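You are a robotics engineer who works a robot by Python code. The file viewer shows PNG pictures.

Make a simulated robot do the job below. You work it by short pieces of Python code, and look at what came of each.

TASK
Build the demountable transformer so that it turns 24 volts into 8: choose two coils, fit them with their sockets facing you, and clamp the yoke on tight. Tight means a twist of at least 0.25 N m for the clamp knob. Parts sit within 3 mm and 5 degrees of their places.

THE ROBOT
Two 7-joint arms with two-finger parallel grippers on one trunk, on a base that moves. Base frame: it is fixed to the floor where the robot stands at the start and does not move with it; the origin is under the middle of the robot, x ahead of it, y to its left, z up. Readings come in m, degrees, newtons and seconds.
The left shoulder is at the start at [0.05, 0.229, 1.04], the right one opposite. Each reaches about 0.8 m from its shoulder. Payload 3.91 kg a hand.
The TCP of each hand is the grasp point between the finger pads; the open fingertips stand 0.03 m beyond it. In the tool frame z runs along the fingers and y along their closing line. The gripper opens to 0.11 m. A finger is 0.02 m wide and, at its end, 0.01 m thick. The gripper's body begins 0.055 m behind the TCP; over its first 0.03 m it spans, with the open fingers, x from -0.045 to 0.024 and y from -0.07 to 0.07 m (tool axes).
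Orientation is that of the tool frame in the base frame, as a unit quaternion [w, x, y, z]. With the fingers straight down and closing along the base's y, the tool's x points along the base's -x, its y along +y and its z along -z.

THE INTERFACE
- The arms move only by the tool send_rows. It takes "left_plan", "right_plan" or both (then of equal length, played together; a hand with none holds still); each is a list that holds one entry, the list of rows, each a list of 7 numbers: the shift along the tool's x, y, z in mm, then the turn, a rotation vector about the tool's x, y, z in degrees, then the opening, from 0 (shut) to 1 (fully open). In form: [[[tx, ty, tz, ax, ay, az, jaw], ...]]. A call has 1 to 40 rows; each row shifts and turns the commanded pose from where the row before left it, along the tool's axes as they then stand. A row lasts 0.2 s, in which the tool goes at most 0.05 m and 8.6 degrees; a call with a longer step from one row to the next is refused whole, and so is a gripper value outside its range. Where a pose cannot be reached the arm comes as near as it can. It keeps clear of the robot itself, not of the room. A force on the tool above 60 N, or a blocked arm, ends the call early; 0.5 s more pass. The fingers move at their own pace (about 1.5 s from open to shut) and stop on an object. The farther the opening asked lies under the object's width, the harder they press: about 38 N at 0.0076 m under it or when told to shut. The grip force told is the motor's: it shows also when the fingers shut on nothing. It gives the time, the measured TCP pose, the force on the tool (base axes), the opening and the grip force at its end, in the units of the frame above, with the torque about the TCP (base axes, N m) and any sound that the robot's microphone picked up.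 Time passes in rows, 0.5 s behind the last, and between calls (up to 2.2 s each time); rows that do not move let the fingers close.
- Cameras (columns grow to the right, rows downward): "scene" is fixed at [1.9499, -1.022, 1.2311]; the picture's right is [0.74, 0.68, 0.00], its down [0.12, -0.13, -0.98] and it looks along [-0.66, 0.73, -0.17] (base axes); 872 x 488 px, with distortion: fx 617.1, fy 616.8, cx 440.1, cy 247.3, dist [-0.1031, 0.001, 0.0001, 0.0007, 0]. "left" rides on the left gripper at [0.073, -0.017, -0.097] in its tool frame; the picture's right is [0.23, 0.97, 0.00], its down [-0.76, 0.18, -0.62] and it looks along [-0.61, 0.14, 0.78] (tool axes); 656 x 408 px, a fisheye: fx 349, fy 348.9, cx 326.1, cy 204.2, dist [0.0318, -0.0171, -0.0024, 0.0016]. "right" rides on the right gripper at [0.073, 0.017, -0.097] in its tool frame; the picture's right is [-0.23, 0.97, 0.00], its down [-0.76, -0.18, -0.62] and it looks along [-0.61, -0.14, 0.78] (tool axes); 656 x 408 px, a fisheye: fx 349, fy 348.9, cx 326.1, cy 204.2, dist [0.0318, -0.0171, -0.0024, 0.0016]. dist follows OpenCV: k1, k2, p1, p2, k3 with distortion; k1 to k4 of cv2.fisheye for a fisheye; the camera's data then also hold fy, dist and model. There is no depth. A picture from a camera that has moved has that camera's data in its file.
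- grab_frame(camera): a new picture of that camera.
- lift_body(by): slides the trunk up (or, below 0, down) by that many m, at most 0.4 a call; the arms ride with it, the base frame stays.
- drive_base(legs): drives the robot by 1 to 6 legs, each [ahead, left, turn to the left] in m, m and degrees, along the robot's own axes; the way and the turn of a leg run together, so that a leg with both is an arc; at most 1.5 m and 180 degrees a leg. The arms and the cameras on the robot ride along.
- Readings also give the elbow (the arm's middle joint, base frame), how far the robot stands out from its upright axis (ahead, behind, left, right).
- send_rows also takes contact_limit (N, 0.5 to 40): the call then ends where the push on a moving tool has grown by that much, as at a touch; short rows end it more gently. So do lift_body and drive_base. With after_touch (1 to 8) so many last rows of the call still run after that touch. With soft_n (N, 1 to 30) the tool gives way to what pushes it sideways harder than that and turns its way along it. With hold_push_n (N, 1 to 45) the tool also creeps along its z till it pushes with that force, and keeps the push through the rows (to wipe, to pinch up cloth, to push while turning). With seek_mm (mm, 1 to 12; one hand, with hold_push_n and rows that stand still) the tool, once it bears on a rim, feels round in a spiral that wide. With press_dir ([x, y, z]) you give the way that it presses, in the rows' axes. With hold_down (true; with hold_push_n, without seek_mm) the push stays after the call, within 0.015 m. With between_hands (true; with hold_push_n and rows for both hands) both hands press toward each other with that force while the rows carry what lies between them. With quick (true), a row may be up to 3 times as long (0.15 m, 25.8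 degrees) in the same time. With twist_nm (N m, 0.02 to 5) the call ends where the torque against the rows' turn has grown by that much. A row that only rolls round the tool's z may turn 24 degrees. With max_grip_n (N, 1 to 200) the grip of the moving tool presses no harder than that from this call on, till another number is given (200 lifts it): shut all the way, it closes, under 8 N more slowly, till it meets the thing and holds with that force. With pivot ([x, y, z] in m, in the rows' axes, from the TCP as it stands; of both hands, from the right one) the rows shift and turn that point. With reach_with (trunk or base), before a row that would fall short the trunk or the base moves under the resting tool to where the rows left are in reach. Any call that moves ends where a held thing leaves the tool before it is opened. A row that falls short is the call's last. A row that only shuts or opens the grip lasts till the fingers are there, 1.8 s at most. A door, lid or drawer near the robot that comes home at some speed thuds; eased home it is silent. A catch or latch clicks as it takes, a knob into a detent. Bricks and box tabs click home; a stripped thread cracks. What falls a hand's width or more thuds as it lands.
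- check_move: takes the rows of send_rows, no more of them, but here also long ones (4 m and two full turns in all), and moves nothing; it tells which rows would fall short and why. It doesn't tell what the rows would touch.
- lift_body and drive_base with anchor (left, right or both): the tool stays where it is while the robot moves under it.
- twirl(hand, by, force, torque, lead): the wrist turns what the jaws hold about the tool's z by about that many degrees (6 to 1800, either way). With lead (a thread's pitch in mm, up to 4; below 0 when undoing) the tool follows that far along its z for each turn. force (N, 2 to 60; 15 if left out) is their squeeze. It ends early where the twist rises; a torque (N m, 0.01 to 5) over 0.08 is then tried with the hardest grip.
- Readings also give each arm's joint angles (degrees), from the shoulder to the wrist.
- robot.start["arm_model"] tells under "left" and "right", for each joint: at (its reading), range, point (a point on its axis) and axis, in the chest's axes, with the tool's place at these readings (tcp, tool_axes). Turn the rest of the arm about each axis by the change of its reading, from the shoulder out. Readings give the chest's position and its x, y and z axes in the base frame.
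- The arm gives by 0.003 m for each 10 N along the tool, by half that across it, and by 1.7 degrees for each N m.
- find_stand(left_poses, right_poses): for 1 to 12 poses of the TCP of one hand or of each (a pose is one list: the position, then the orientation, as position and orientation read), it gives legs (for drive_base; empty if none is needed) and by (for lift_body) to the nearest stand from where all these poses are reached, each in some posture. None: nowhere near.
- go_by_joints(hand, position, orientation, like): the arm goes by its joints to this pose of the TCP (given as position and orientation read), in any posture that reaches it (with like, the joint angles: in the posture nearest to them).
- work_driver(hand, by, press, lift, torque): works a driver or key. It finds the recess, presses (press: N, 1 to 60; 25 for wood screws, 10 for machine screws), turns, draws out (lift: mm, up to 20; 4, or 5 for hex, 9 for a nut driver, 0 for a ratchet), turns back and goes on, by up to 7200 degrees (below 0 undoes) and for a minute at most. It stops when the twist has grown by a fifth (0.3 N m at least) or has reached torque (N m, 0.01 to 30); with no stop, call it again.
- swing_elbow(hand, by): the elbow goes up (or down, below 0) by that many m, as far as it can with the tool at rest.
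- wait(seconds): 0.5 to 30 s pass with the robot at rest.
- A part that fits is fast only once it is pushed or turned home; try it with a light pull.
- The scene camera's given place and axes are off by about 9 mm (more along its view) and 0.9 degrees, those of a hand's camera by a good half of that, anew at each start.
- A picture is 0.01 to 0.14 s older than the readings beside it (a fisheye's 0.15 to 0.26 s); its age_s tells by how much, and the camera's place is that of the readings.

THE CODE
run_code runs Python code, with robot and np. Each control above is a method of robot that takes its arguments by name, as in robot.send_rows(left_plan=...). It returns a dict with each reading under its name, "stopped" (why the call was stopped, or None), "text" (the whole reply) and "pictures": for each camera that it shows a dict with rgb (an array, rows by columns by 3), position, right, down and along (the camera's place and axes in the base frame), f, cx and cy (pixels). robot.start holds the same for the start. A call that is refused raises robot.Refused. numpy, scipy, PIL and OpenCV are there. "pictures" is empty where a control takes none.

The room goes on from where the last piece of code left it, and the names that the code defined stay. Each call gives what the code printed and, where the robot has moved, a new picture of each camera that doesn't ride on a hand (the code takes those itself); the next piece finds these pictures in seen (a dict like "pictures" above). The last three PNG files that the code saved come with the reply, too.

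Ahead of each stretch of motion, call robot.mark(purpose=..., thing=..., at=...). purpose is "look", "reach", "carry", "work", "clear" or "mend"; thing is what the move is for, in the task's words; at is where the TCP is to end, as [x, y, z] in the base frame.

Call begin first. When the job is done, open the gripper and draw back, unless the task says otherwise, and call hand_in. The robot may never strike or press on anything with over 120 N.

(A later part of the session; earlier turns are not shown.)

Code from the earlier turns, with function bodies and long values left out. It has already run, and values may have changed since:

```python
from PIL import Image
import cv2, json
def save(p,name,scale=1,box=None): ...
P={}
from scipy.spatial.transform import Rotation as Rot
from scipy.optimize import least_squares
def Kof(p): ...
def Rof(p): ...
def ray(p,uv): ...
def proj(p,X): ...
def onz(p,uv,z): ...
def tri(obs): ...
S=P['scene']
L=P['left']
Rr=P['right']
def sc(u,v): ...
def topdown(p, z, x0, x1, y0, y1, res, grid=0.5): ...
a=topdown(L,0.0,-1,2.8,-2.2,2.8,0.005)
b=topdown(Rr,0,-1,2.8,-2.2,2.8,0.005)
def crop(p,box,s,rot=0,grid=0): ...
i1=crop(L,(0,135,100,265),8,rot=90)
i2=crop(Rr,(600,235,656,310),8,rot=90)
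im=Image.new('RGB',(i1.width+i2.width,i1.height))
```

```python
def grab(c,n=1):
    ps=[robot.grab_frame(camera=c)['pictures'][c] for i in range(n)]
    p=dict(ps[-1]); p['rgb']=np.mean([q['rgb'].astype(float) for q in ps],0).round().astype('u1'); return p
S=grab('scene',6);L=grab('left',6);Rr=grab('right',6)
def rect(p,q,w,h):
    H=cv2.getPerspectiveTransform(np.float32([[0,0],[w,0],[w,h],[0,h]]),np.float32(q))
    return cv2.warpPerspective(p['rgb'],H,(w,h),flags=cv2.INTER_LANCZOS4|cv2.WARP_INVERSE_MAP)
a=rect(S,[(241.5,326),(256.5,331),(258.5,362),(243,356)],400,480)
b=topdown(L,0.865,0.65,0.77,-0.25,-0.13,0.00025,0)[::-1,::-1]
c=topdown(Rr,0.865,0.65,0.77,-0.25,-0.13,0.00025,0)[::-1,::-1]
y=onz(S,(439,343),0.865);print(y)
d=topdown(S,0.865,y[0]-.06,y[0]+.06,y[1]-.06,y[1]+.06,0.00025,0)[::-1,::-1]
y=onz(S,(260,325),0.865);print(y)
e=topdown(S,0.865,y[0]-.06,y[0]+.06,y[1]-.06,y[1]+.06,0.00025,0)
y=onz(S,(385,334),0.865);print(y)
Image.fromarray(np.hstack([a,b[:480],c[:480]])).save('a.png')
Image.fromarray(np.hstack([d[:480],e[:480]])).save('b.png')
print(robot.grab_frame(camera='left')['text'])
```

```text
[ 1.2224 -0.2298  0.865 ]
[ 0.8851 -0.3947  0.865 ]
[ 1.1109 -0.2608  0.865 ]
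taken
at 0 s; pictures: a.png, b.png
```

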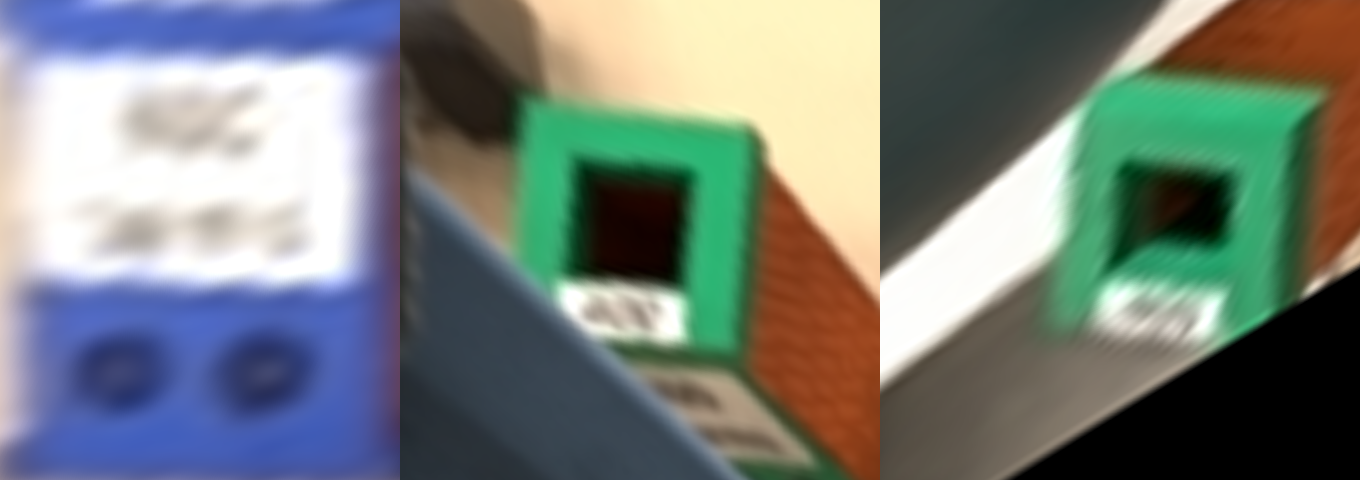

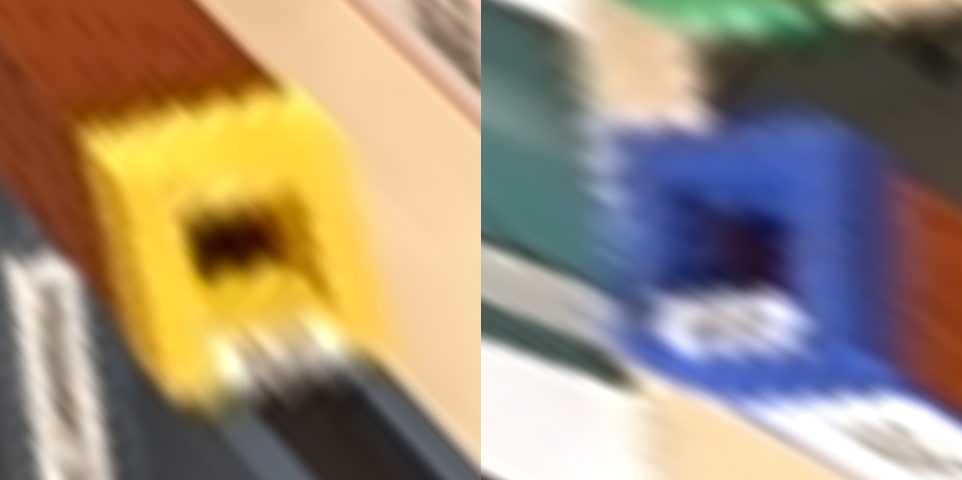

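```python
from scipy.spatial.transform import Slerp
from scipy.interpolate import PchipInterpolator
st=dict(robot.start)
TA=9.5
U=np.array([np.cos(np.radians(TA)),np.sin(np.radians(TA)),0]);V=np.array([-U[1],U[0],0]);Z=np.array([0,0,1.])
def W(u,v,z): return u*U+v*V+z*Z
def uvz(p): return np.array([p@U,p@V,p[2]])
RSTD=Rot.from_matrix(np.diag([-1,1,-1.]))
def ori(yaw,tilt=0):
    # tilt>0: fingers swing toward the tool's +x (camera side)
    return Rot.from_euler('z',yaw,degrees=True)*RSTD*Rot.from_euler('y',tilt,degrees=True)
def q2R(q): return Rot.from_quat([q[1],q[2],q[3],q[0]])
def R2q(R): q=R.as_quat(); return [float(q[3]),float(q[0]),float(q[1]),float(q[2])]
def pose(h): return np.array(st[h+'_position'],float),q2R(st[h+'_orientation'])
jaw={'left':1.0,'right':1.0}
def upd(r,show=True):
    for k,v in r.items():
        if k!='pictures': st[k]=v
    if show: print(r['text'])
    return r
def to_rows(p,R,seq):
    rows=[]
    for p1,R1,j in seq:
        rows.append([float(x) for x in [*(R.inv().apply(p1-p)*1000),*(R.inv()*R1).as_rotvec(degrees=True),min(1,max(0,j))]]);p,R=p1,R1
    return rows
def plan(h,wps,vmax=0.04,wmax=8.0,n=None,start=None,nmin=3):
    p0,R0=start if start else pose(h)
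    ps=[p0];Rs=[R0];js=[jaw[h]]
    for w in wps:
        ps.append(np.array(w[0],float));Rs.append(w[1] if len(w)>1 and w[1] is not None else Rs[-1]);js.append(w[2] if len(w)>2 else js[-1])
    c=[max(np.linalg.norm(ps[i+1]-ps[i])/vmax,np.degrees((Rs[i].inv()*Rs[i+1]).magnitude())/wmax,1e-3) for i in range(len(wps))]
    t=np.r_[0,np.cumsum(c)]
    fp=PchipInterpolator(t,np.array(ps));fr=Slerp(t,Rot.concatenate(Rs))
    tt=np.linspace(0,t[-1],600);pp=fp(tt);rr=fr(tt)
    ds=np.maximum(np.linalg.norm(np.diff(pp,axis=0),axis=1)/vmax,np.degrees((rr[:-1].inv()*rr[1:]).magnitude())/wmax)+1e-9
    s=np.r_[0,np.cumsum(ds)]
    def prof(n):
        k=np.arange(n)+.5;w=np.minimum(1,np.minimum(k,n-k)/2.5+0.1);return w
    m=nmin
    while prof(m).sum()<s[-1]: m+=1
    if n: m=max(m,n)
    w=prof(m);ts=np.interp(np.cumsum(w)/w.sum()*s[-1],s,tt);ts=np.clip(ts,0,t[-1])
    return to_rows(p0,R0,[(fp(x),fr(x),np.interp(x,t,js)) for x in ts])
def send(show=True,**kw):
    a={}
    for h in ['left','right']:
        if h in kw:
            rows=kw.pop(h);a[h+'_plan']=[rows];jaw[h]=rows[-1][6]
    return upd(robot.send_rows(**a,**kw),show)
def check(**kw): print(robot.check_move(**{h+'_plan':[r] for h,r in kw.items()})['text'])
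ZT=0.79
for n,uv,z in [('sign TL',(318,213),1.03),('sign TR',(435,200),1.03),('sign BL',(365,343),ZT),('yoke hole',(293.5,325),ZT+.032),('blue bot',(259,362),ZT),('blue botR',(282,355),ZT),('blue botL',(243,356),ZT),('red',(389,373),ZT),('yellow',(446,382),ZT),('knob',(502,305),ZT),('base FL',(465,356),ZT),('base FR',(510,331),ZT),('post',(200,372),0.82)]:
    x=onz(S,uv,z);print(n,x,uvz(x))
print(uvz(onz(L,(321,229),ZT)))
# the path as it will be after the trunk has risen by 0.2 (checked now, 0.2 lower)
rows=plan('right',[([0.45,-0.36,0.90],ori(95,15)),([0.42,-0.09,0.81],ori(180,45))])
print(len(rows));check(right=rows)
```

```text
sign TL [0.5543 0.001  1.03  ] [ 0.5469 -0.0905  1.03  ]
sign TR [0.5452 0.4881 1.03  ] [0.6183 0.3914 1.03  ]
sign BL [ 0.954  -0.1782  0.79  ] [ 0.9115 -0.3332  0.79  ]
yoke hole [ 0.8148 -0.2684  0.822 ] [ 0.7593 -0.3993  0.822 ]
blue bot [ 0.8889 -0.4045  0.79  ] [ 0.8099 -0.5456  0.79  ]
blue botR [ 0.8871 -0.3485  0.79  ] [ 0.8175 -0.4901  0.79  ]
blue botL [ 0.8338 -0.409   0.79  ] [ 0.7548 -0.541   0.79  ]
red [ 1.123  -0.2634  0.79  ] [ 1.0641 -0.4451  0.79  ]
yellow [ 1.2332 -0.2225  0.79  ] [ 1.1796 -0.423   0.79  ]
knob [0.9857 0.2795 0.79  ] [1.0183 0.113  0.79  ]
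base FL [ 1.1691 -0.0924  0.79  ] [ 1.1378 -0.284   0.79  ]
base FR [1.1379 0.1074 0.79  ] [ 1.14   -0.0818  0.79  ]
post [ 0.9295 -0.5501  0.82  ] [ 0.8259 -0.696   0.82  ]
[0.7915 0.0772 0.79  ]
26
right hand would fall short: row 14, 15, 16, 17, 18, 19, 20, 21, 22, 23, 24, 25, 26 (row 14: the arm would meet the robot's body; short by 0.01 m and 3.0 degrees; another posture of the arm reaches the last pose; with reach_with the robot looks for a place from which the rows are in reach)
at 0 s; pictures: scene
```

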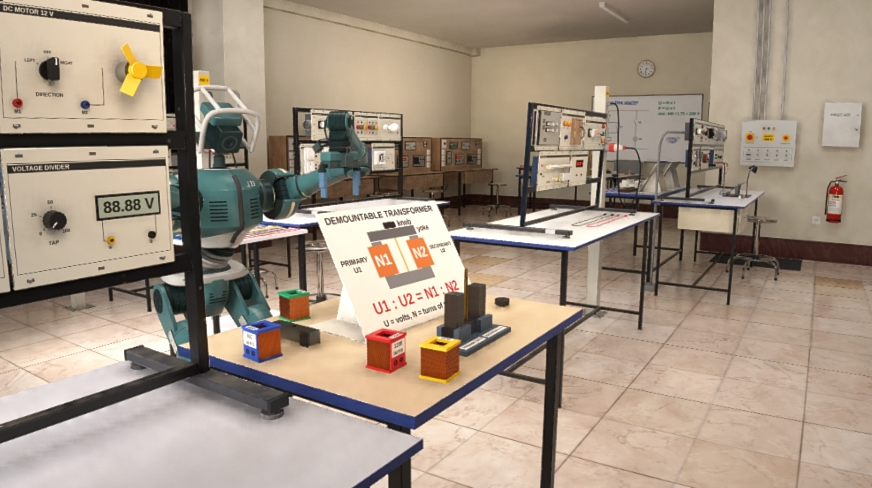

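```python
AM=robot.start['arm_model']
def fk(h,q):
    m=AM[h];R=np.eye(3);t=np.zeros(3);pts=[]
    for i in range(7):
        a=np.array(m['axis'][i]);a/=np.linalg.norm(a);p=np.array(m['point'][i]);pts.append(R@p+t)
        Ri=Rot.from_rotvec(a*np.radians(q[i]-m['at'][i])).as_matrix()
        t=R@(p-Ri@p)+t;R=R@Ri
    return R@np.array(m['tcp'])+t,Rot.from_matrix(R@np.array(m['tool_axes']).T),np.array(pts)
for h in ['left','right']:
    p,R,pts=fk(h,[0]*7);print(h,p,R.as_matrix().T.round(2).tolist());print(pts)
for z in [1.06,1.07,1.08]:
    print(z,uvz(onz(S,(318,213),z)),uvz(onz(S,(435,200),z)))
for wps in [[([0.50,-0.36,0.92],ori(95,15)),([0.50,-0.12,0.85],ori(180,45))],
            [([0.50,-0.40,0.92],ori(90,0)),([0.47,-0.15,0.85],ori(180,45))],
            [([0.50,-0.15,0.85],ori(179,45))],
            [([0.44,-0.10,0.85],ori(179,45))],
            [([0.44,-0.10,0.82],ori(179,45))],
            ]:
    rows=plan('right',wps);print(len(rows));check(right=rows)
```

```text
left [ 0.05    0.229  -0.7999] [[-1.0, -0.0, -0.0], [-0.0, 1.0, 0.0], [0.0, 0.0, -1.0]]
[[ 0.05    0.1646  0.    ]
 [ 0.05    0.229   0.    ]
 [ 0.05    0.229  -0.093 ]
 [ 0.07    0.2291 -0.31  ]
 [ 0.05    0.2291 -0.406 ]
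 [ 0.05    0.2291 -0.6099]
 [ 0.05    0.2291 -0.6649]]
right [ 0.0499 -0.2291 -0.7999] [[-1.0, -0.0, 0.0], [-0.0, 1.0, 0.0], [-0.0, 0.0, -1.0]]
[[ 0.05   -0.1646  0.    ]
 [ 0.05   -0.229   0.    ]
 [ 0.05   -0.229  -0.093 ]
 [ 0.07   -0.229  -0.31  ]
 [ 0.05   -0.229  -0.406 ]
 [ 0.0499 -0.2291 -0.6099]
 [ 0.0499 -0.2291 -0.6649]]
1.06 [ 0.727  -0.2754  1.06  ] [0.7878 0.1347 1.06  ]
1.07 [ 0.7871 -0.337   1.07  ] [0.8443 0.0491 1.07  ]
1.08 [ 0.8471 -0.3987  1.08  ] [ 0.9008 -0.0365  1.08  ]
26
right hand would fall short: row 15, 16, 17, 18, 19, 20, 21, 22, 23 (row 15: the arm would meet the robot's body; short by 0.02 m and 8.0 degrees; another posture of the arm reaches the last pose; with reach_with the robot looks for a place from which the rows are in reach)
26
right hand would fall short: row 16, 17, 18, 19, 20, 21, 22, 23, 24, 25 (row 16: the arm would meet the robot's body; short by 0.009 m and 4.0 degrees; another posture of the arm reaches the last pose; with reach_with the robot looks for a place from which the rows are in reach)
25
right hand would fall short: row 12, 13, 14, 15, 16, 17, 18, 19, 20, 21, 22, 23 (row 12: the arm would meet the robot's body; short by 0.017 m and 6.0 degrees; another posture of the arm reaches the last pose; with reach_with the robot looks for a place from which the rows are in reach)
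25
right hand would fall short: row 11, 12, 13, 14, 15, 16, 17, 18, 19, 20, 21, 22, 23 (row 11: the arm would meet the robot's body; short by 0.015 m and 5.0 degrees; another posture of the arm reaches the last pose; with reach_with the robot looks for a place from which the rows are in reach)
25
right hand would fall short: row 11, 12, 13, 14, 15, 16, 17, 18, 19, 20, 21, 22, 23 (row 11: the arm would meet the robot's body; short by 0.018 m and 6.0 degrees; another posture of the arm reaches the last pose; with reach_with the robot looks for a place from which the rows are in reach)
at 0 s; pictures: scene
```

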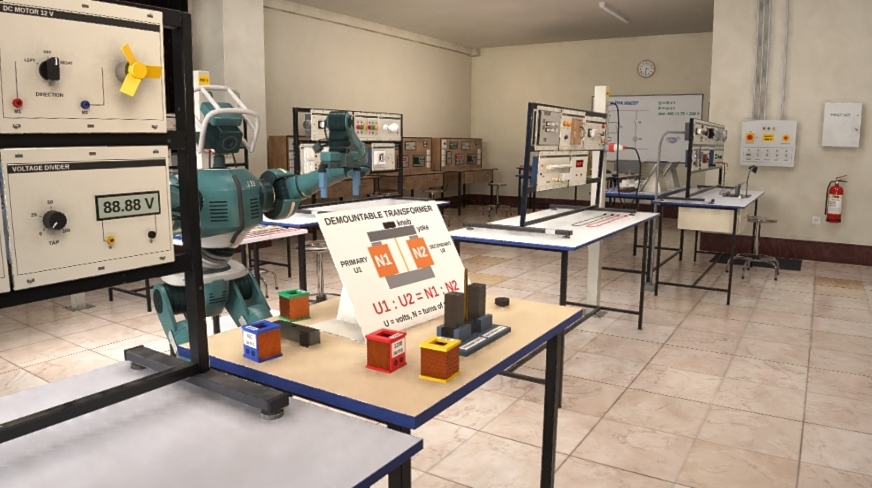

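```python
def ik(h,p,R,q0=None,sw=-45):
    # p,R in chest frame
    lo,hi=np.array(AM[h]['range']).T
    best=None
    seeds=[q0] if q0 is not None else [[40,30,-40,90,a,b,c] for a in (-60,60) for b in (-70,70) for c in (-100,0,100)]
    out=[]
    for s in seeds:
        def f(q):
            a,B,pts=fk(h,q)
            return np.r_[(a-p)*1000,(B.inv()*R).as_rotvec(degrees=True)*3,(q[1]-abs(sw))*0.02]
        r=least_squares(f,np.clip(s,lo+1,hi-1),bounds=(lo,hi))
        if np.linalg.norm(r.fun[:6])<1 and not any(np.abs(r.x-o).max()<5 for o in out): out.append(r.x)
    return out
for sw in (25,40):
  for q in ik('right',np.array([0.42,-0.09,-0.23]),ori(180,45),sw=sw): print(q.round(),fk('right',q)[2][3])
print()
for q in ik('right',np.array([0.52,-0.07,-0.42]),ori(180,0),sw=30): print(q.round(),fk('right',q)[2][3])
print()
for yaw in (0,180):
  for q in ik('left',np.array([0.43,0.03,-0.39]),ori(yaw,0),sw=30): print(yaw,q.round(),fk('left',q)[2][3])
```

```text
[  32.   25.  -55.  131.    3. -103. -120.] [ 0.2134 -0.3451 -0.2373]
[  53.   33.  -75.  131. -164.  100.   80.] [ 0.2681 -0.3835 -0.1584]
[ 104.   25. -125.  131. -144.   79.  121.] [ 0.3326 -0.3451  0.0562]
[ 104.   25. -125.  131.   36.  -79.  -59.] [ 0.3326 -0.3451  0.0562]
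[ 11.   4. -35. 131. 164. 100.  29.] [ 0.1251 -0.2395 -0.3012]
[ 68.  35. -90. 131.  23. -95. -88.] [ 0.2959 -0.3904 -0.0998]
[  68.   35.  -90.  131. -157.   95.   92.] [ 0.2959 -0.3904 -0.0998]
[ 11.   4. -35. 131. 164. 100.  29.] [ 0.1252 -0.2395 -0.3012]

[  64.   13.  -90.   61.   70.  -73. -129.] [ 0.3255 -0.2785 -0.1348]
[  64.   13.  -90.   61. -110.   73.   51.] [ 0.3255 -0.2785 -0.1348]
[ 33. -19.  -0.  61. 164.  95.  10.] [ 0.2247 -0.1263 -0.2354]

0 [ 62.  17. -90.  86.  64. -80.  71.] [ 0.3171  0.3023 -0.1406]
0 [  62.   17.  -90.   86. -116.   80. -109.] [ 0.3171  0.3023 -0.1406]
0 [  16.  -21.  -14.   86.  164.  107. -165.] [ 0.1498  0.1133 -0.2705]
180 [  62.   17.  -90.   86.   64.  -80. -109.] [ 0.3172  0.3021 -0.1406]
180 [  62.   17.  -90.   86. -116.   80.   71.] [ 0.3172  0.3022 -0.1406]
180 [ 16. -21. -14.  86. 164. 107.  15.] [ 0.1499  0.1133 -0.2704]
at 0 s; pictures: none, as the robot has not moved
```

```python
q0=np.array(st['right_joint angles'])
for q in ik('right',np.array([0.46,-0.14,-0.20]),ori(180,25),sw=35):
    print(q.round(),fk('right',q)[2][3])
    for s in np.linspace(0,1,7):
        p,R,pts=fk('right',q0+(q-q0)*s);print('    ',p,R.apply([0,0,1]).round(2),pts[3])
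```

```text
[  54.   35.  -54.  119.   45. -104. -118.] [ 0.2695 -0.3936 -0.1457]
     [ 0.362  -0.5732 -0.0675] [-0. -0. -1.] [ 0.3537 -0.2873  0.0295]
     [ 0.2643 -0.6878  0.0902] [-0.35 -0.78 -0.53] [ 0.3504 -0.3082  0.0002]
     [ 0.2517 -0.6162  0.3225] [-0.43 -0.78  0.46] [ 0.3433 -0.3268 -0.0296]
     [ 0.3615 -0.3903  0.4273] [ 0.01 -0.09  1.  ] [ 0.3324 -0.3438 -0.0598]
     [ 0.4999 -0.1659  0.3003] [0.57 0.57 0.59] [ 0.3168 -0.3601 -0.0901]
     [ 0.5428 -0.0787  0.0298] [ 0.73  0.6  -0.33] [ 0.296  -0.3765 -0.1193]
     [ 0.46 -0.14 -0.2 ] [ 0.42 -0.   -0.91] [ 0.2695 -0.3936 -0.1457]
[  54.   35.  -54.  119. -135.  104.   62.] [ 0.2695 -0.3936 -0.1457]
     [ 0.362  -0.5732 -0.0675] [-0. -0. -1.] [ 0.3537 -0.2873  0.0295]
     [ 0.202  -0.5601  0.0517] [-0.68 -0.1  -0.73] [ 0.3504 -0.3082  0.0002]
     [ 0.158  -0.4196  0.1797] [-0.92  0.25 -0.29] [ 0.3433 -0.3268 -0.0296]
     [ 0.2327 -0.2372  0.1991] [-0.67  0.71 -0.21] [ 0.3324 -0.3438 -0.0598]
     [ 0.3493 -0.1176  0.0907] [-0.22  0.83 -0.51] [ 0.3168 -0.3601 -0.0901]
     [ 0.4329 -0.0988 -0.07  ] [ 0.15  0.5  -0.86] [ 0.296  -0.3765 -0.1193]
     [ 0.46 -0.14 -0.2 ] [ 0.42 -0.   -0.91] [ 0.2695 -0.3936 -0.1457]
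[ 117.   35. -126.  119. -108.   59.   89.] [ 0.2908 -0.3936  0.1069]
     [ 0.362  -0.5732 -0.0675] [-0. -0. -1.] [ 0.3537 -0.2873  0.0295]
     [ 0.1865 -0.5687  0.149 ] [-0.57 -0.39 -0.72] [ 0.3455 -0.3053  0.0577]
     [ 0.0806 -0.3625  0.3015] [-0.93 -0.09 -0.35] [ 0.3363 -0.3192  0.0799]
     [ 0.1154 -0.1025  0.2807] [-0.8   0.47 -0.38] [ 0.3271 -0.3324  0.095 ]
     [0.2539 0.0334 0.1232] [-0.31  0.64 -0.7 ] [ 0.3176 -0.3482  0.1034]
     [ 0.394  -0.0033 -0.06  ] [ 0.16  0.37 -0.92] [ 0.3062 -0.3686  0.1066]
     [ 0.46 -0.14 -0.2 ] [ 0.42 -0.   -0.91] [ 0.2908 -0.3936  0.1069]
at 0 s; pictures: none, as the robot has not moved
```

```python
robot.mark(purpose='reach',thing='yoke',at=[0.46,-0.14,1.04])
upd(robot.lift_body(by=0.2),False)
try:
    upd(robot.go_by_joints(hand='right',position=[0.46,-0.14,1.04],orientation=R2q(ori(180,25)),like=[65,38,-75,119,-125,92,66]))
except robot.Refused as e: print('refused',e);print(st['text'])
R1=grab('right');L1=grab('left');save(R1,'r.png',2);save(L1,'l.png',2)
```

```text
time: 9.4
left_position: [0.4802, 0.149, 1.2897]
left_orientation: [0.0, 0.0, 1.0, 0.0]
left_contact_force: [0.4, 0.6, 0.3]
left_ft_torque: [0.02, -0.01, -0.01]
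left_gripper_width: 0.11
left_grasp_force: 0.0
left_joint angles: [112.4, 28.2, -78.9, 77.7, -74.0, 114.7, -125.1]
left_elbow: [0.3087, 0.3582, 1.3504]
right_position: [0.4601, -0.14, 1.0404]
right_orientation: [0.001, 0.976, 0.001, 0.217]
right_contact_force: [0.4, 0.7, -0.6]
right_ft_torque: [0.01, 0.02, 0.01]
right_gripper_width: 0.1101
right_grasp_force: 0.1
right_joint angles: [67.8, 41.0, -70.1, 119.5, -126.4, 94.6, 70.6]
right_elbow: [0.2792, -0.4165, 1.1525]
trunk travel left (down, up): [-0.46, 0.043]
robot x, y, heading: [-0.003, 0.0037, 0.1]
stands out: [0.528, 0.295, 0.427, 0.485]
chest position: [0.001, 0.0009, 1.2391]
chest axes: [[1.0, 0.0, 0.0], [0.0, 1.0, 0.0], [0.0, 0.0, 1.0]]
at 9 s; pictures: scene, r.png, l.png
```

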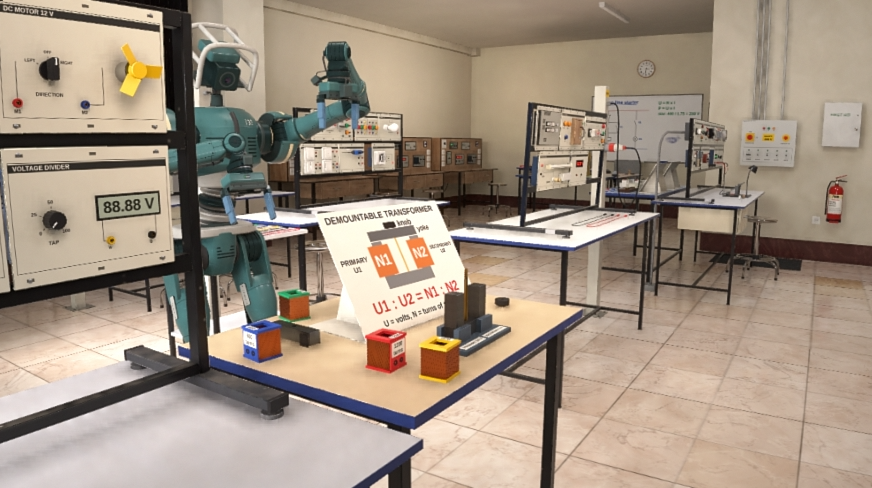

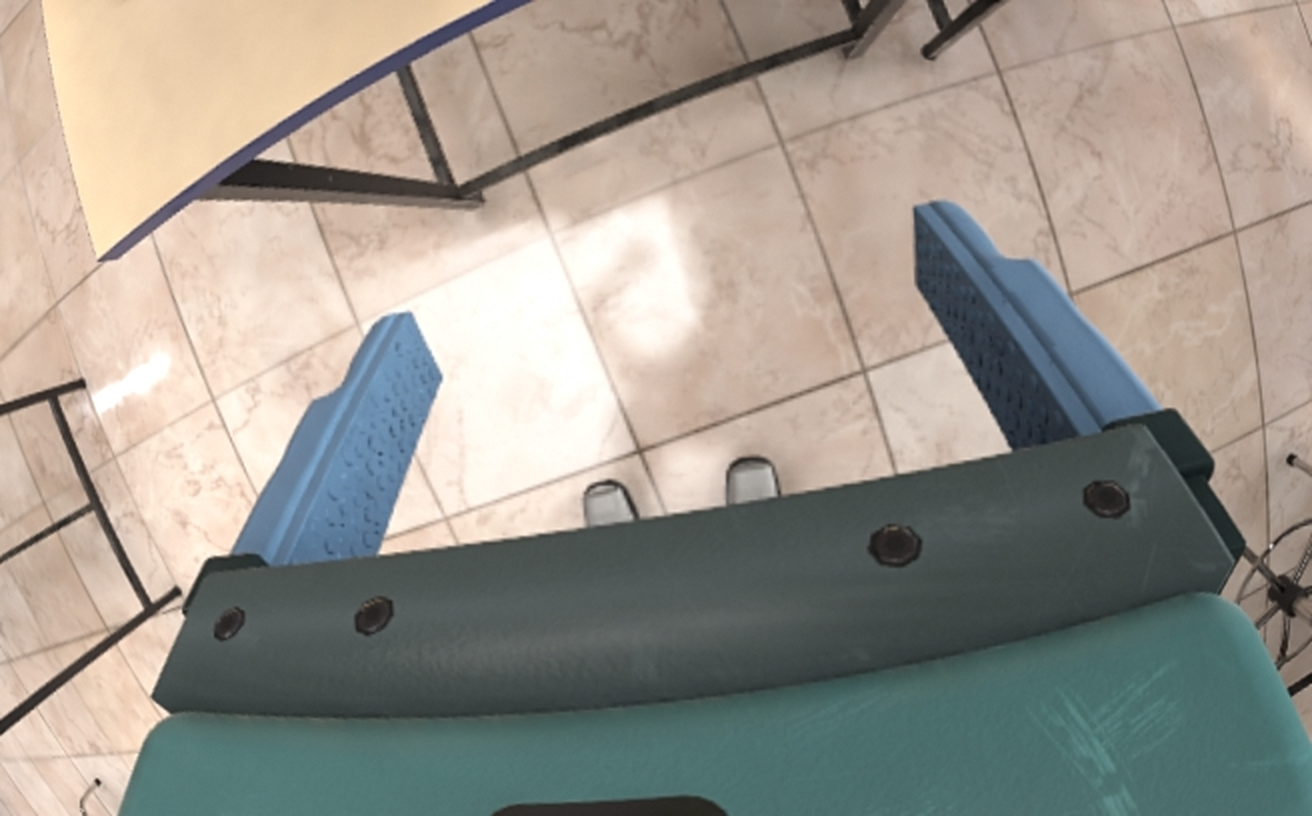

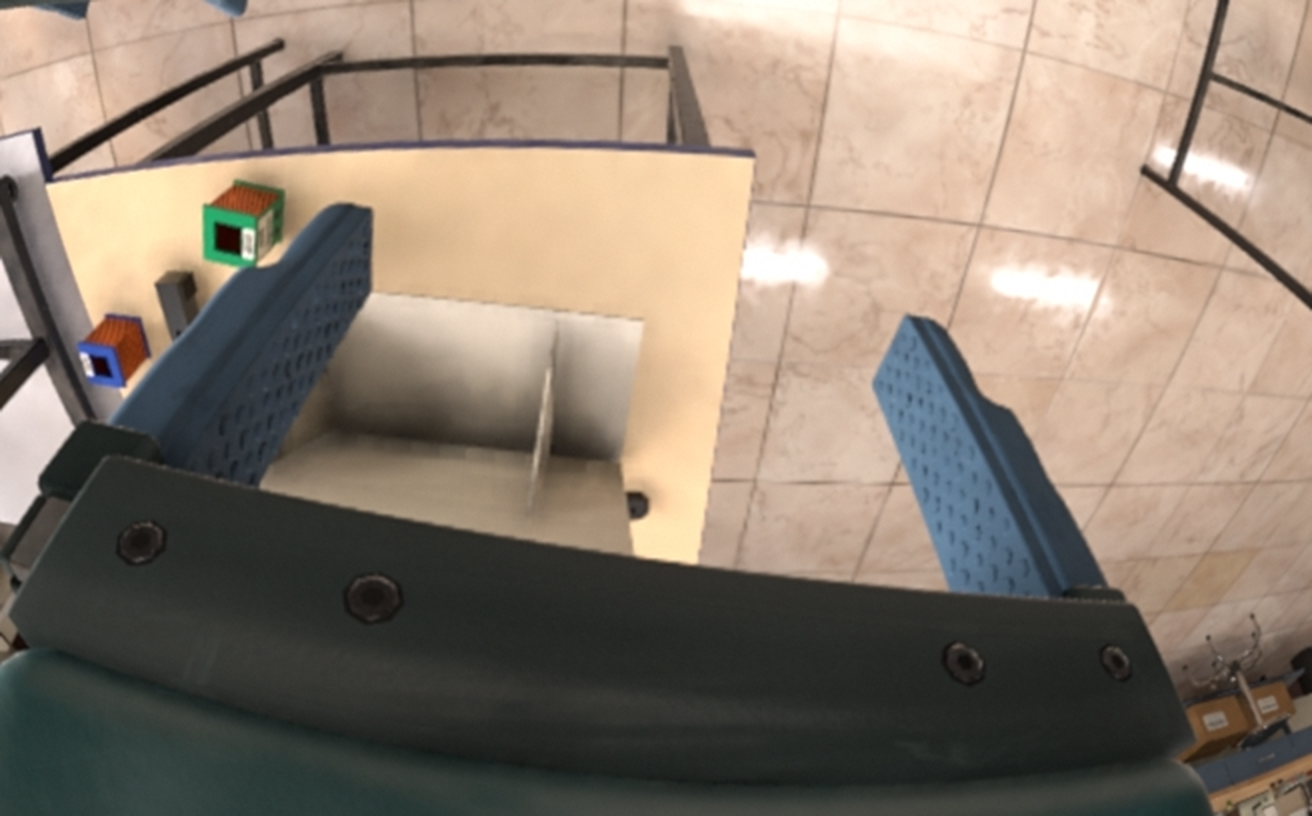

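```python
print('stool',onz(R1,(643,297),0.1),onz(R1,(646,229),0),'stool L',onz(R1,(48,391),0))
for n,o in dict(corner=[(L,(398,130)),(L1,(377,78.5)),(R1,(50,129))],plate=[(L,(321,229)),(L1,(322,160))],green=[(L,(51,184)),(L1,(114,118.5)),(Rr,(638,287))],leg=[(L,(598,103)),(L1,(572,85)),(R1,(89,296))]).items():
    X,e=tri(o);print(n,X,uvz(X),e)
print('corner2',uvz(onz(L1,(24,91),ZT)),'nb',uvz(onz(L1,(18,66),0.78)),'foot',onz(R1,(376,229),0),onz(R1,(304,240),0))
print('far stool',onz(L1,(617,335),0.05))
```

```text
stool [-0.4148 -1.2738  0.1   ] [-0.1426 -1.3353  0.    ] stool L [-0.7681  2.2816  0.    ]
corner [0.5787 0.2625 0.7934] [0.6141 0.1634 0.7934] [array([-1.2,  0.4]), array([0.3, 2.1]), array([1.1, 2.7])]
plate [0.7588 0.2043 0.8002] [0.7821 0.0762 0.8002] [array([-0.4, -0. ]), array([0.3, 0. ])]
green [ 0.7066 -0.1907  0.8654] [ 0.6654 -0.3047  0.8654] [array([ 0.6, -2.7]), array([ 1.1, -0.8]), array([-0.4,  4.1])]
leg [0.4015 0.3766 0.917 ] [0.4581 0.3051 0.917 ] [array([ -8.5, -41.8]), array([-70.7, -65.9]), array([-101.7,  -10.5])]
corner2 [ 0.6185 -0.6073  0.79  ] nb [ 0.5592 -0.6172  0.78  ] foot [ 0.1025 -0.141   0.    ] [0.1071 0.1175 0.    ]
far stool [2.5756 4.0988 0.05  ]
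at 9 s; pictures: none, as the robot has not moved
```

```python
def legs_to(targets):
    x,y,hd=st['robot x, y, heading'];out=[]
    for (u,v,h) in targets:
        p=W(u,v,0);h1=h+TA;th=(h1-hd+180)%360-180
        d=Rot.from_euler('z',-(hd+th/2),degrees=True).apply([p[0]-x,p[1]-y,0])[:2]
        a=np.radians(th)/2
        if abs(a)>1e-6: d=d*a/np.sin(a)
        out.append([float(d[0]),float(d[1]),float(th)]);x,y,hd=p[0],p[1],h1
    return out
lg=legs_to([(0.245,-0.33,0)]);print(lg)
robot.mark(purpose='reach',thing='yoke',at=W(0.705,-0.47,1.04).tolist())
upd(robot.drive_base(legs=lg))
print(uvz(np.r_[st['robot x, y, heading'][:2],0]))
R2=grab('right');L2=grab('left');save(R2,'r.png',2);save(L2,'l.png',2)
```

```text
[[0.2742031535096121, -0.31310448864203116, 9.400000000000006]]
time: 12.9
left_position: [0.7454, -0.0619, 1.2902]
left_orientation: [0.001, -0.082, 0.997, 0.0]
left_contact_force: [-0.6, 0.2, -0.5]
left_ft_torque: [-0.04, -0.04, 0.03]
left_gripper_width: 0.11
left_grasp_force: 0.0
left_joint angles: [112.4, 28.2, -78.9, 77.6, -74.0, 114.7, -125.1]
left_elbow: [0.5419, 0.1138, 1.3475]
right_position: [0.7736, -0.3512, 1.0397]
right_orientation: [-0.018, 0.973, 0.081, 0.217]
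right_contact_force: [-1.1, -0.6, 0.0]
right_ft_torque: [-0.01, -0.04, -0.03]
right_gripper_width: 0.1101
right_grasp_force: 0.1
right_joint angles: [67.8, 40.9, -70.1, 119.4, -126.4, 94.7, 70.6]
right_elbow: [0.6385, -0.6557, 1.1531]
trunk travel left (down, up): [-0.459, 0.044]
robot x, y, heading: [0.2958, -0.2879, 9.3]
stands out: [0.528, 0.295, 0.427, 0.484]
chest position: [0.2961, -0.2876, 1.2398]
chest axes: [[0.9866, 0.1631, 0.0004], [-0.1631, 0.9866, -0.0003], [-0.0004, 0.0002, 1.0]]
[ 0.2442 -0.3328  0.    ]
at 13 s; pictures: scene, r.png, l.png
```

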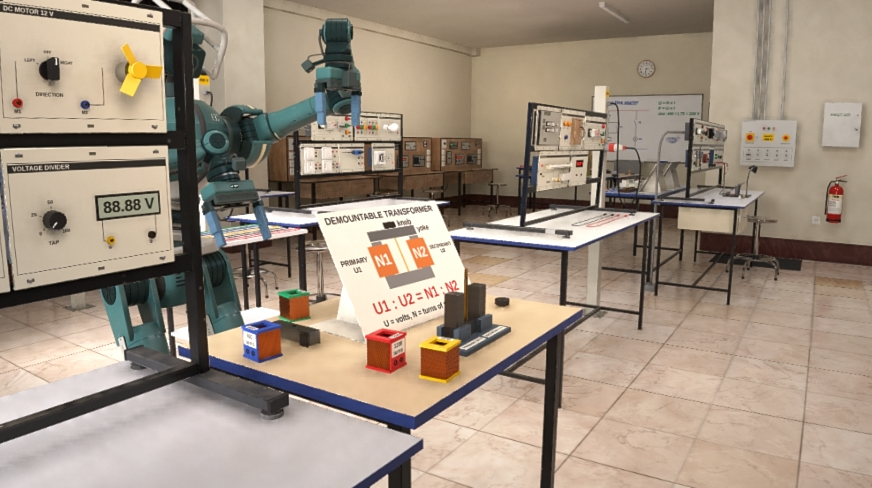

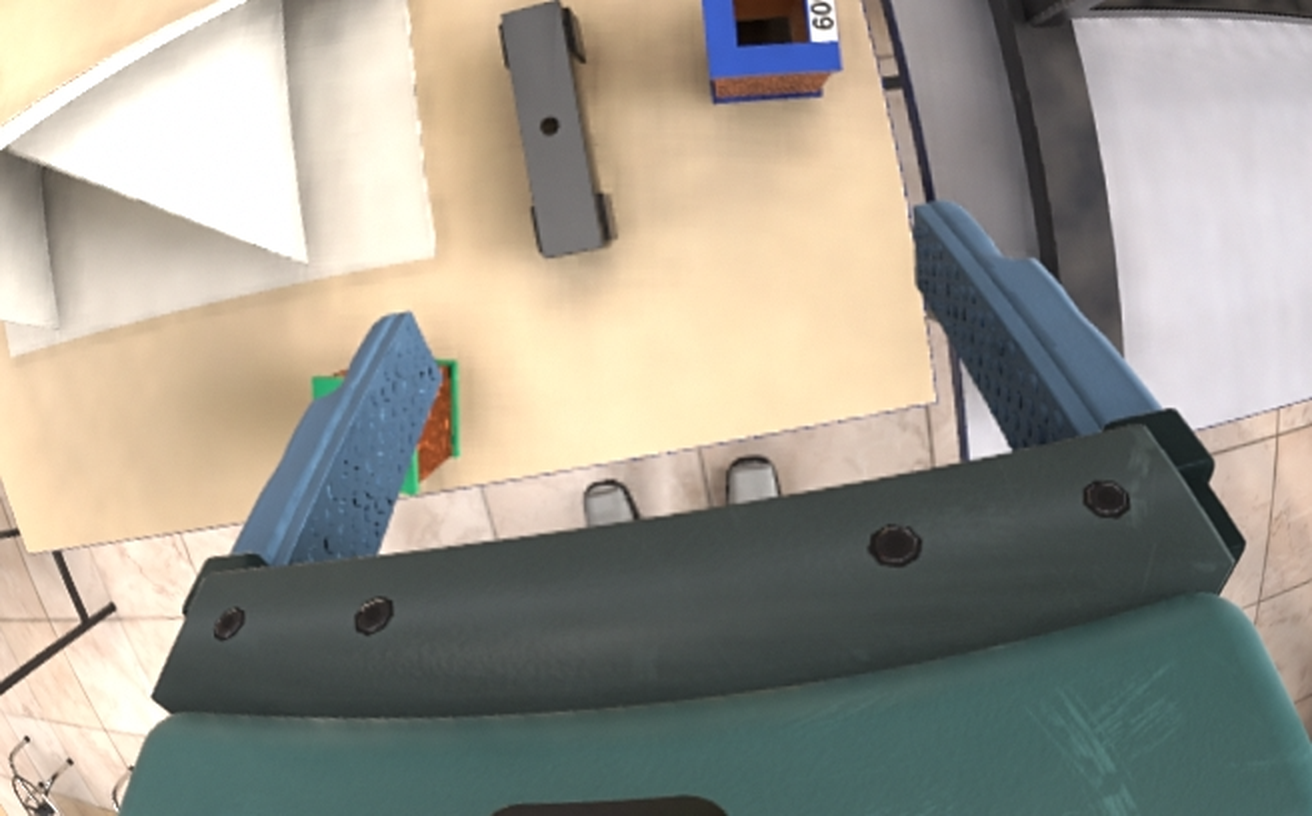

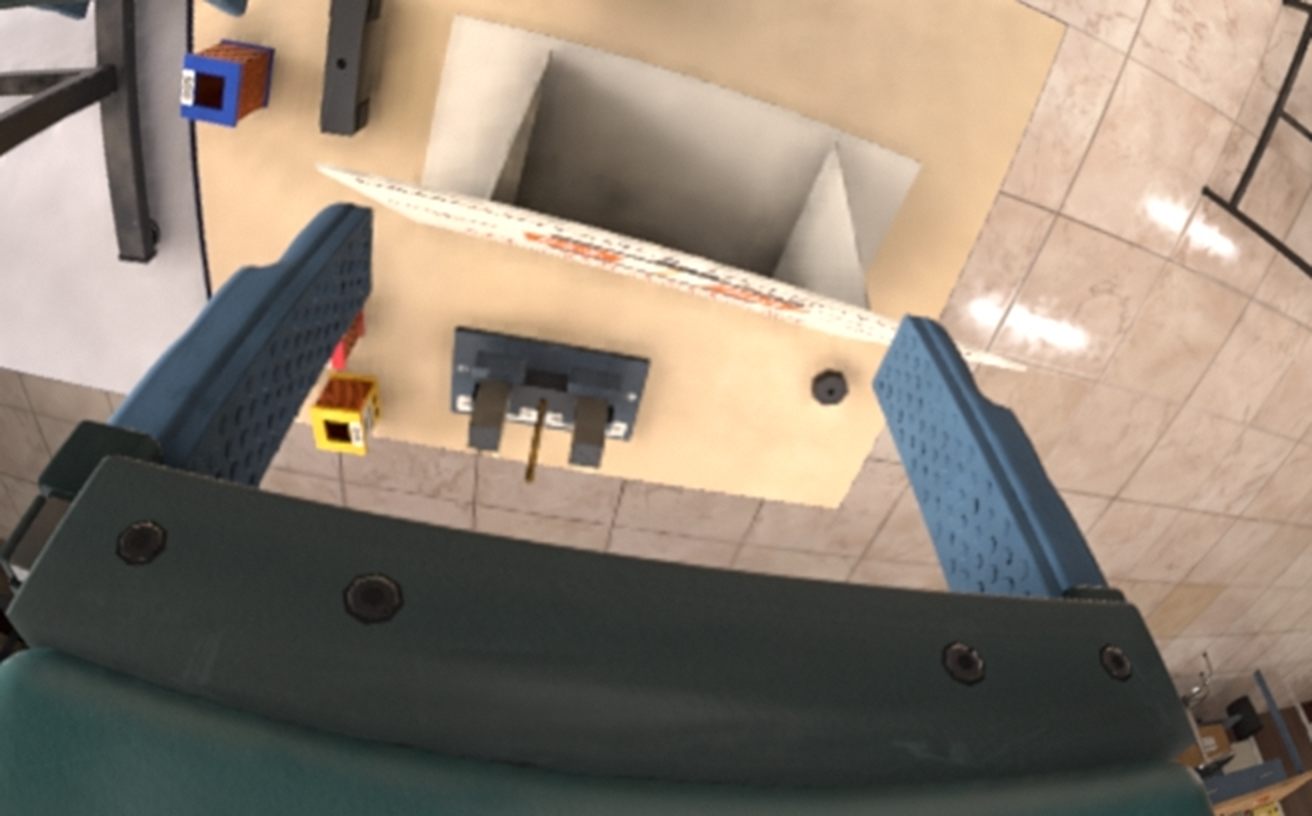

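```python
L2=grab('left',4);R2=grab('right',4)
crop(R2,(230,0,330,140),8,grid=10).save('a.png')
crop(L2,(145,150,345,250),7,grid=10).save('b.png')
crop(L2,(80,0,220,100),8,grid=10).save('c.png')
for n,o in dict(signTL=[(L2,(158,82.5)),(S,(318,213))],signTR=[(L2,(513,184)),(S,(435,200))],hole=[(L2,(170.5,31.5)),(R2,(274.5,62.7)),(S,(293.5,325))],rod=[(L2,(264,240)),(S,(465.5,268))],knob=[(L2,(415,194.5)),(S,(501.5,299))]).items():
    X,e=tri(o);print(n,X,uvz(X),e)
```

```text
signTL [ 0.8344 -0.2078  1.0706] [ 0.7886 -0.3427  1.0706] [array([1.7, 2.1]), array([-1.3,  0. ])]
signTR [0.7997 0.2118 1.0649] [0.8237 0.077  1.0649] [array([0.7, 1.9]), array([-0.7,  0.6])]
hole [ 0.8539 -0.2908  0.837 ] [ 0.7942 -0.4278  0.837 ] [array([0.4, 1.5]), array([4.8, 3.5]), array([ 1.4, -0.7])]
rod [ 1.1137 -0.029   0.9573] [ 1.0937 -0.2124  0.9573] [array([0.3, 0.8]), array([-0.6,  0.4])]
knob [1.0066 0.2466 0.8158] [1.0335 0.0771 0.8158] [array([0.3, 0.7]), array([-0.4,  0.4])]
at 13 s; pictures: a.png, b.png, c.png
```

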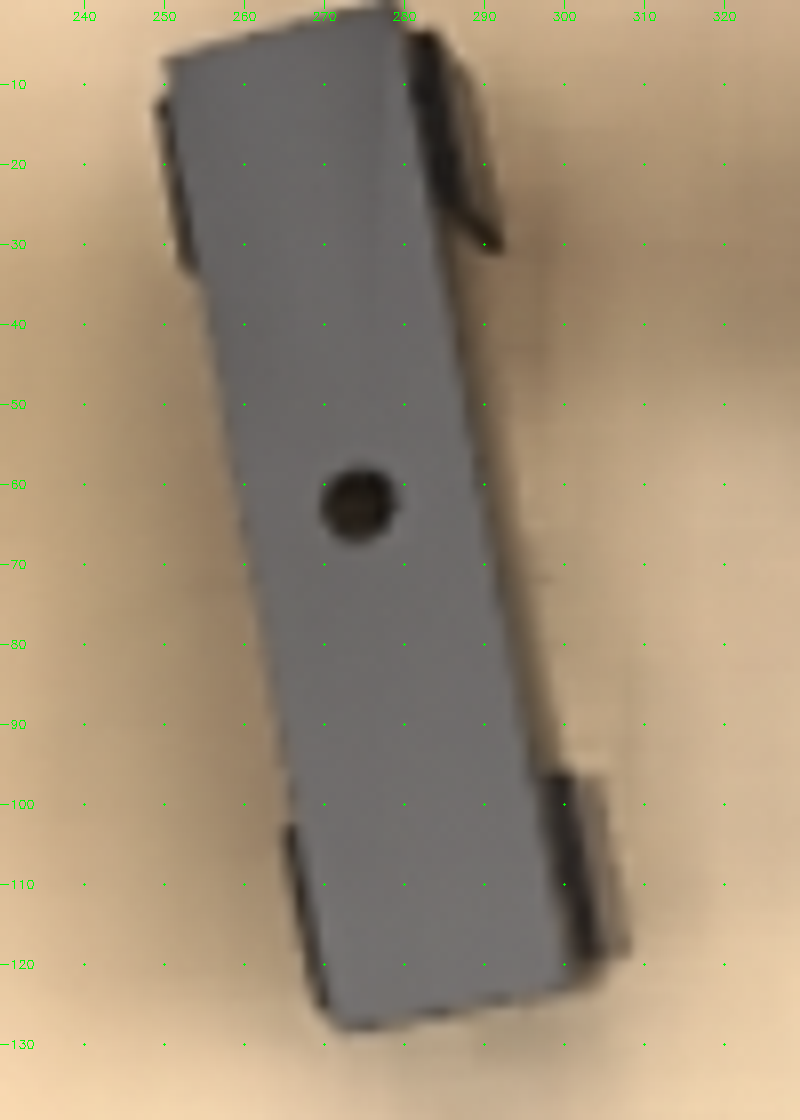

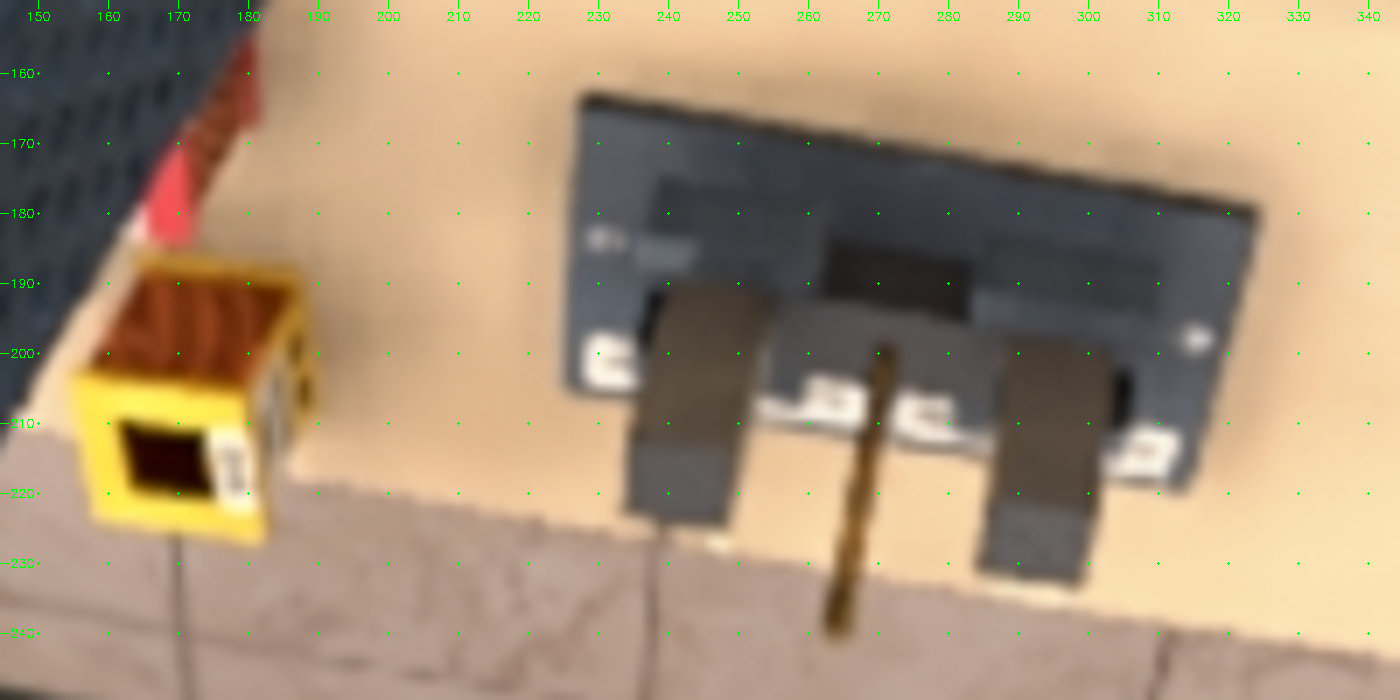

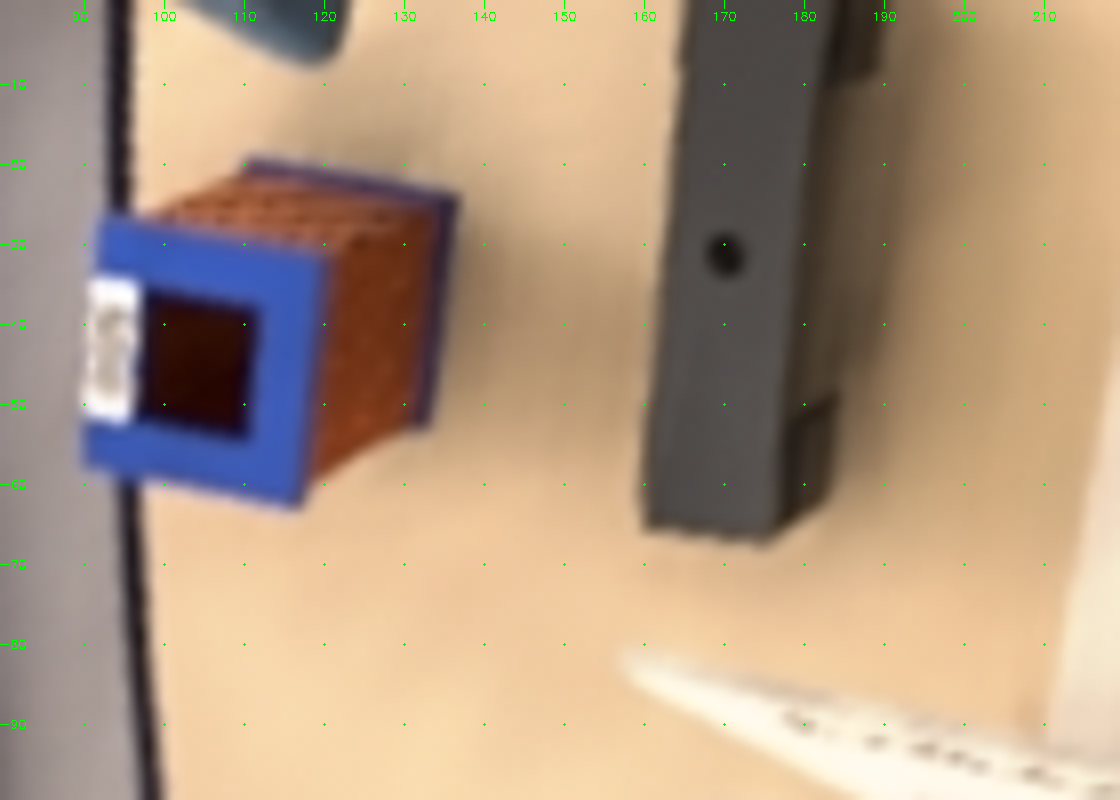

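```python
FR={}
def snap(name,c,n=3):
    p=grab(c,n)
    if c!='scene': p['tcp']=pose(c);p['width']=st[c+'_gripper_width']
    p['cam']=c;FR[name]=p;return p
for n_,p_,c_ in [('S',S,'scene'),('L0',L,'left'),('R0',Rr,'right'),('L1',L1,'left'),('R1',R1,'right'),('L2',L2,'left'),('R2',R2,'right')]:
    p_['cam']=c_;FR[n_]=p_
tgt=W(0.735,-0.44,0.985)
robot.mark(purpose='reach',thing='yoke',at=tgt.tolist())
send(right=plan('right',[(tgt,ori(180+TA,8),0.56)],nmin=6))
R3=snap('R3','right');save(R3,'r.png',2)
```

```text
time: 14.4
left_position: [0.7474, -0.0631, 1.2905]
left_orientation: [0.001, -0.082, 0.997, 0.0]
left_contact_force: [-0.3, -0.4, -0.3]
left_ft_torque: [-0.03, 0.0, -0.04]
left_gripper_width: 0.11
left_grasp_force: 0.2
left_joint angles: [112.4, 28.3, -78.9, 77.7, -74.0, 114.7, -125.1]
left_elbow: [0.5458, 0.1139, 1.35]
right_position: [0.7973, -0.3109, 0.9848]
right_orientation: [-0.005, 0.994, 0.082, 0.067]
right_contact_force: [-0.1, 0.2, -0.6]
right_ft_torque: [-0.02, -0.02, -0.04]
right_gripper_width: 0.0618
right_grasp_force: 0.1
right_joint angles: [66.9, 28.6, -71.6, 96.1, -116.4, 95.1, 61.9]
right_elbow: [0.6637, -0.5926, 1.1346]
right joints allow a turn about the tool's z of: [120.0, -240.0]
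trunk travel left (down, up): [-0.459, 0.044]
robot x, y, heading: [0.2961, -0.2881, 9.3]
stands out: [0.574, 0.295, 0.427, 0.428]
chest position: [0.2962, -0.2885, 1.2395]
chest axes: [[0.9866, 0.1631, 0.0], [-0.1631, 0.9866, 0.0], [0.0, 0.0, 1.0]]
at 14 s; pictures: scene, r.png
```

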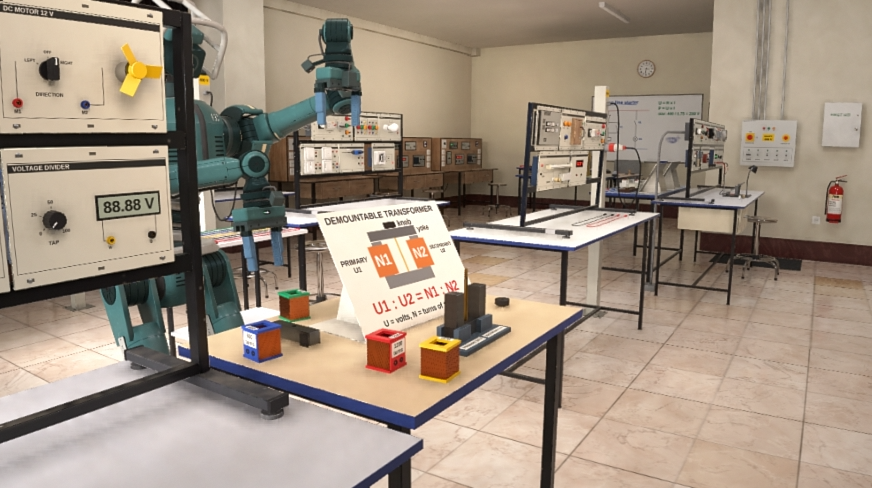

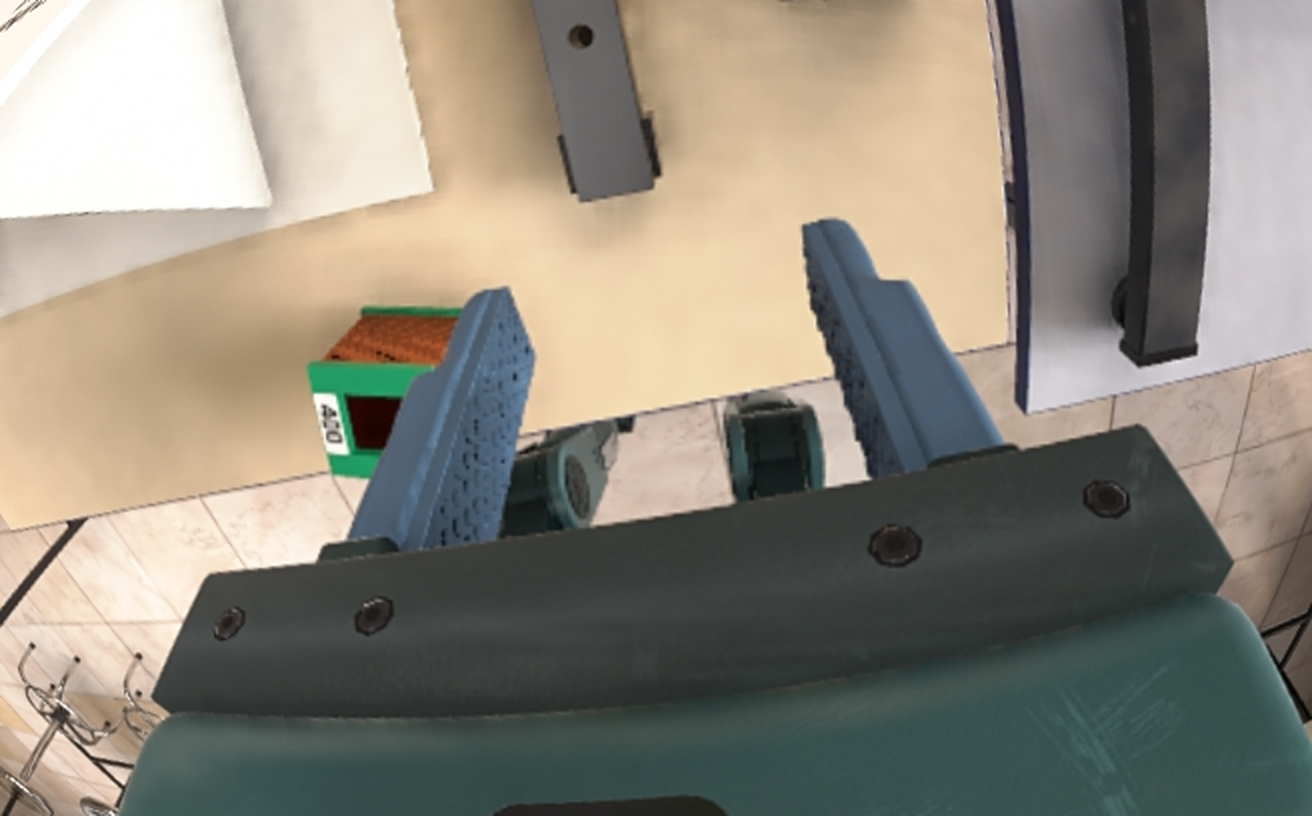

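```python
def sheet(ims,name,cols=None):
    ims=[Image.fromarray(np.ascontiguousarray(i)) if isinstance(i,np.ndarray) else i for i in ims]
    cols=cols or len(ims);w=max(i.width for i in ims);h=max(i.height for i in ims);rows=-(-len(ims)//cols)
    im=Image.new('RGB',(w*cols,h*rows))
    for k,i in enumerate(ims): im.paste(i,((k%cols)*w,(k//cols)*h))
    im.save(name)
def zc(p,u,v,r=25,s=8): return crop(p,(int(u-r),int(v-r),int(u+r),int(v+r)),s,grid=10)
sheet([crop(R3,(145,145,245,245),7,grid=10),crop(R3,(145,175,205,245),10,rot=90)],'a.png')
sheet([zc(R1,208,172),zc(R1,465,120),zc(R3,255,160),zc(R3,410,130),zc(L,180,125),zc(L2,450,175),zc(R3,290,25),zc(R3,307,95)],'b.png',4)
sheet([zc(R2,114,311),zc(R2,186,308),zc(R2,447,272),zc(R2,553,249),zc(L2,70,270),zc(L2,186,299),zc(L2,481,331),zc(L2,557,330)],'c.png',4)
```

```text
at 14 s; pictures: a.png, b.png, c.png
```

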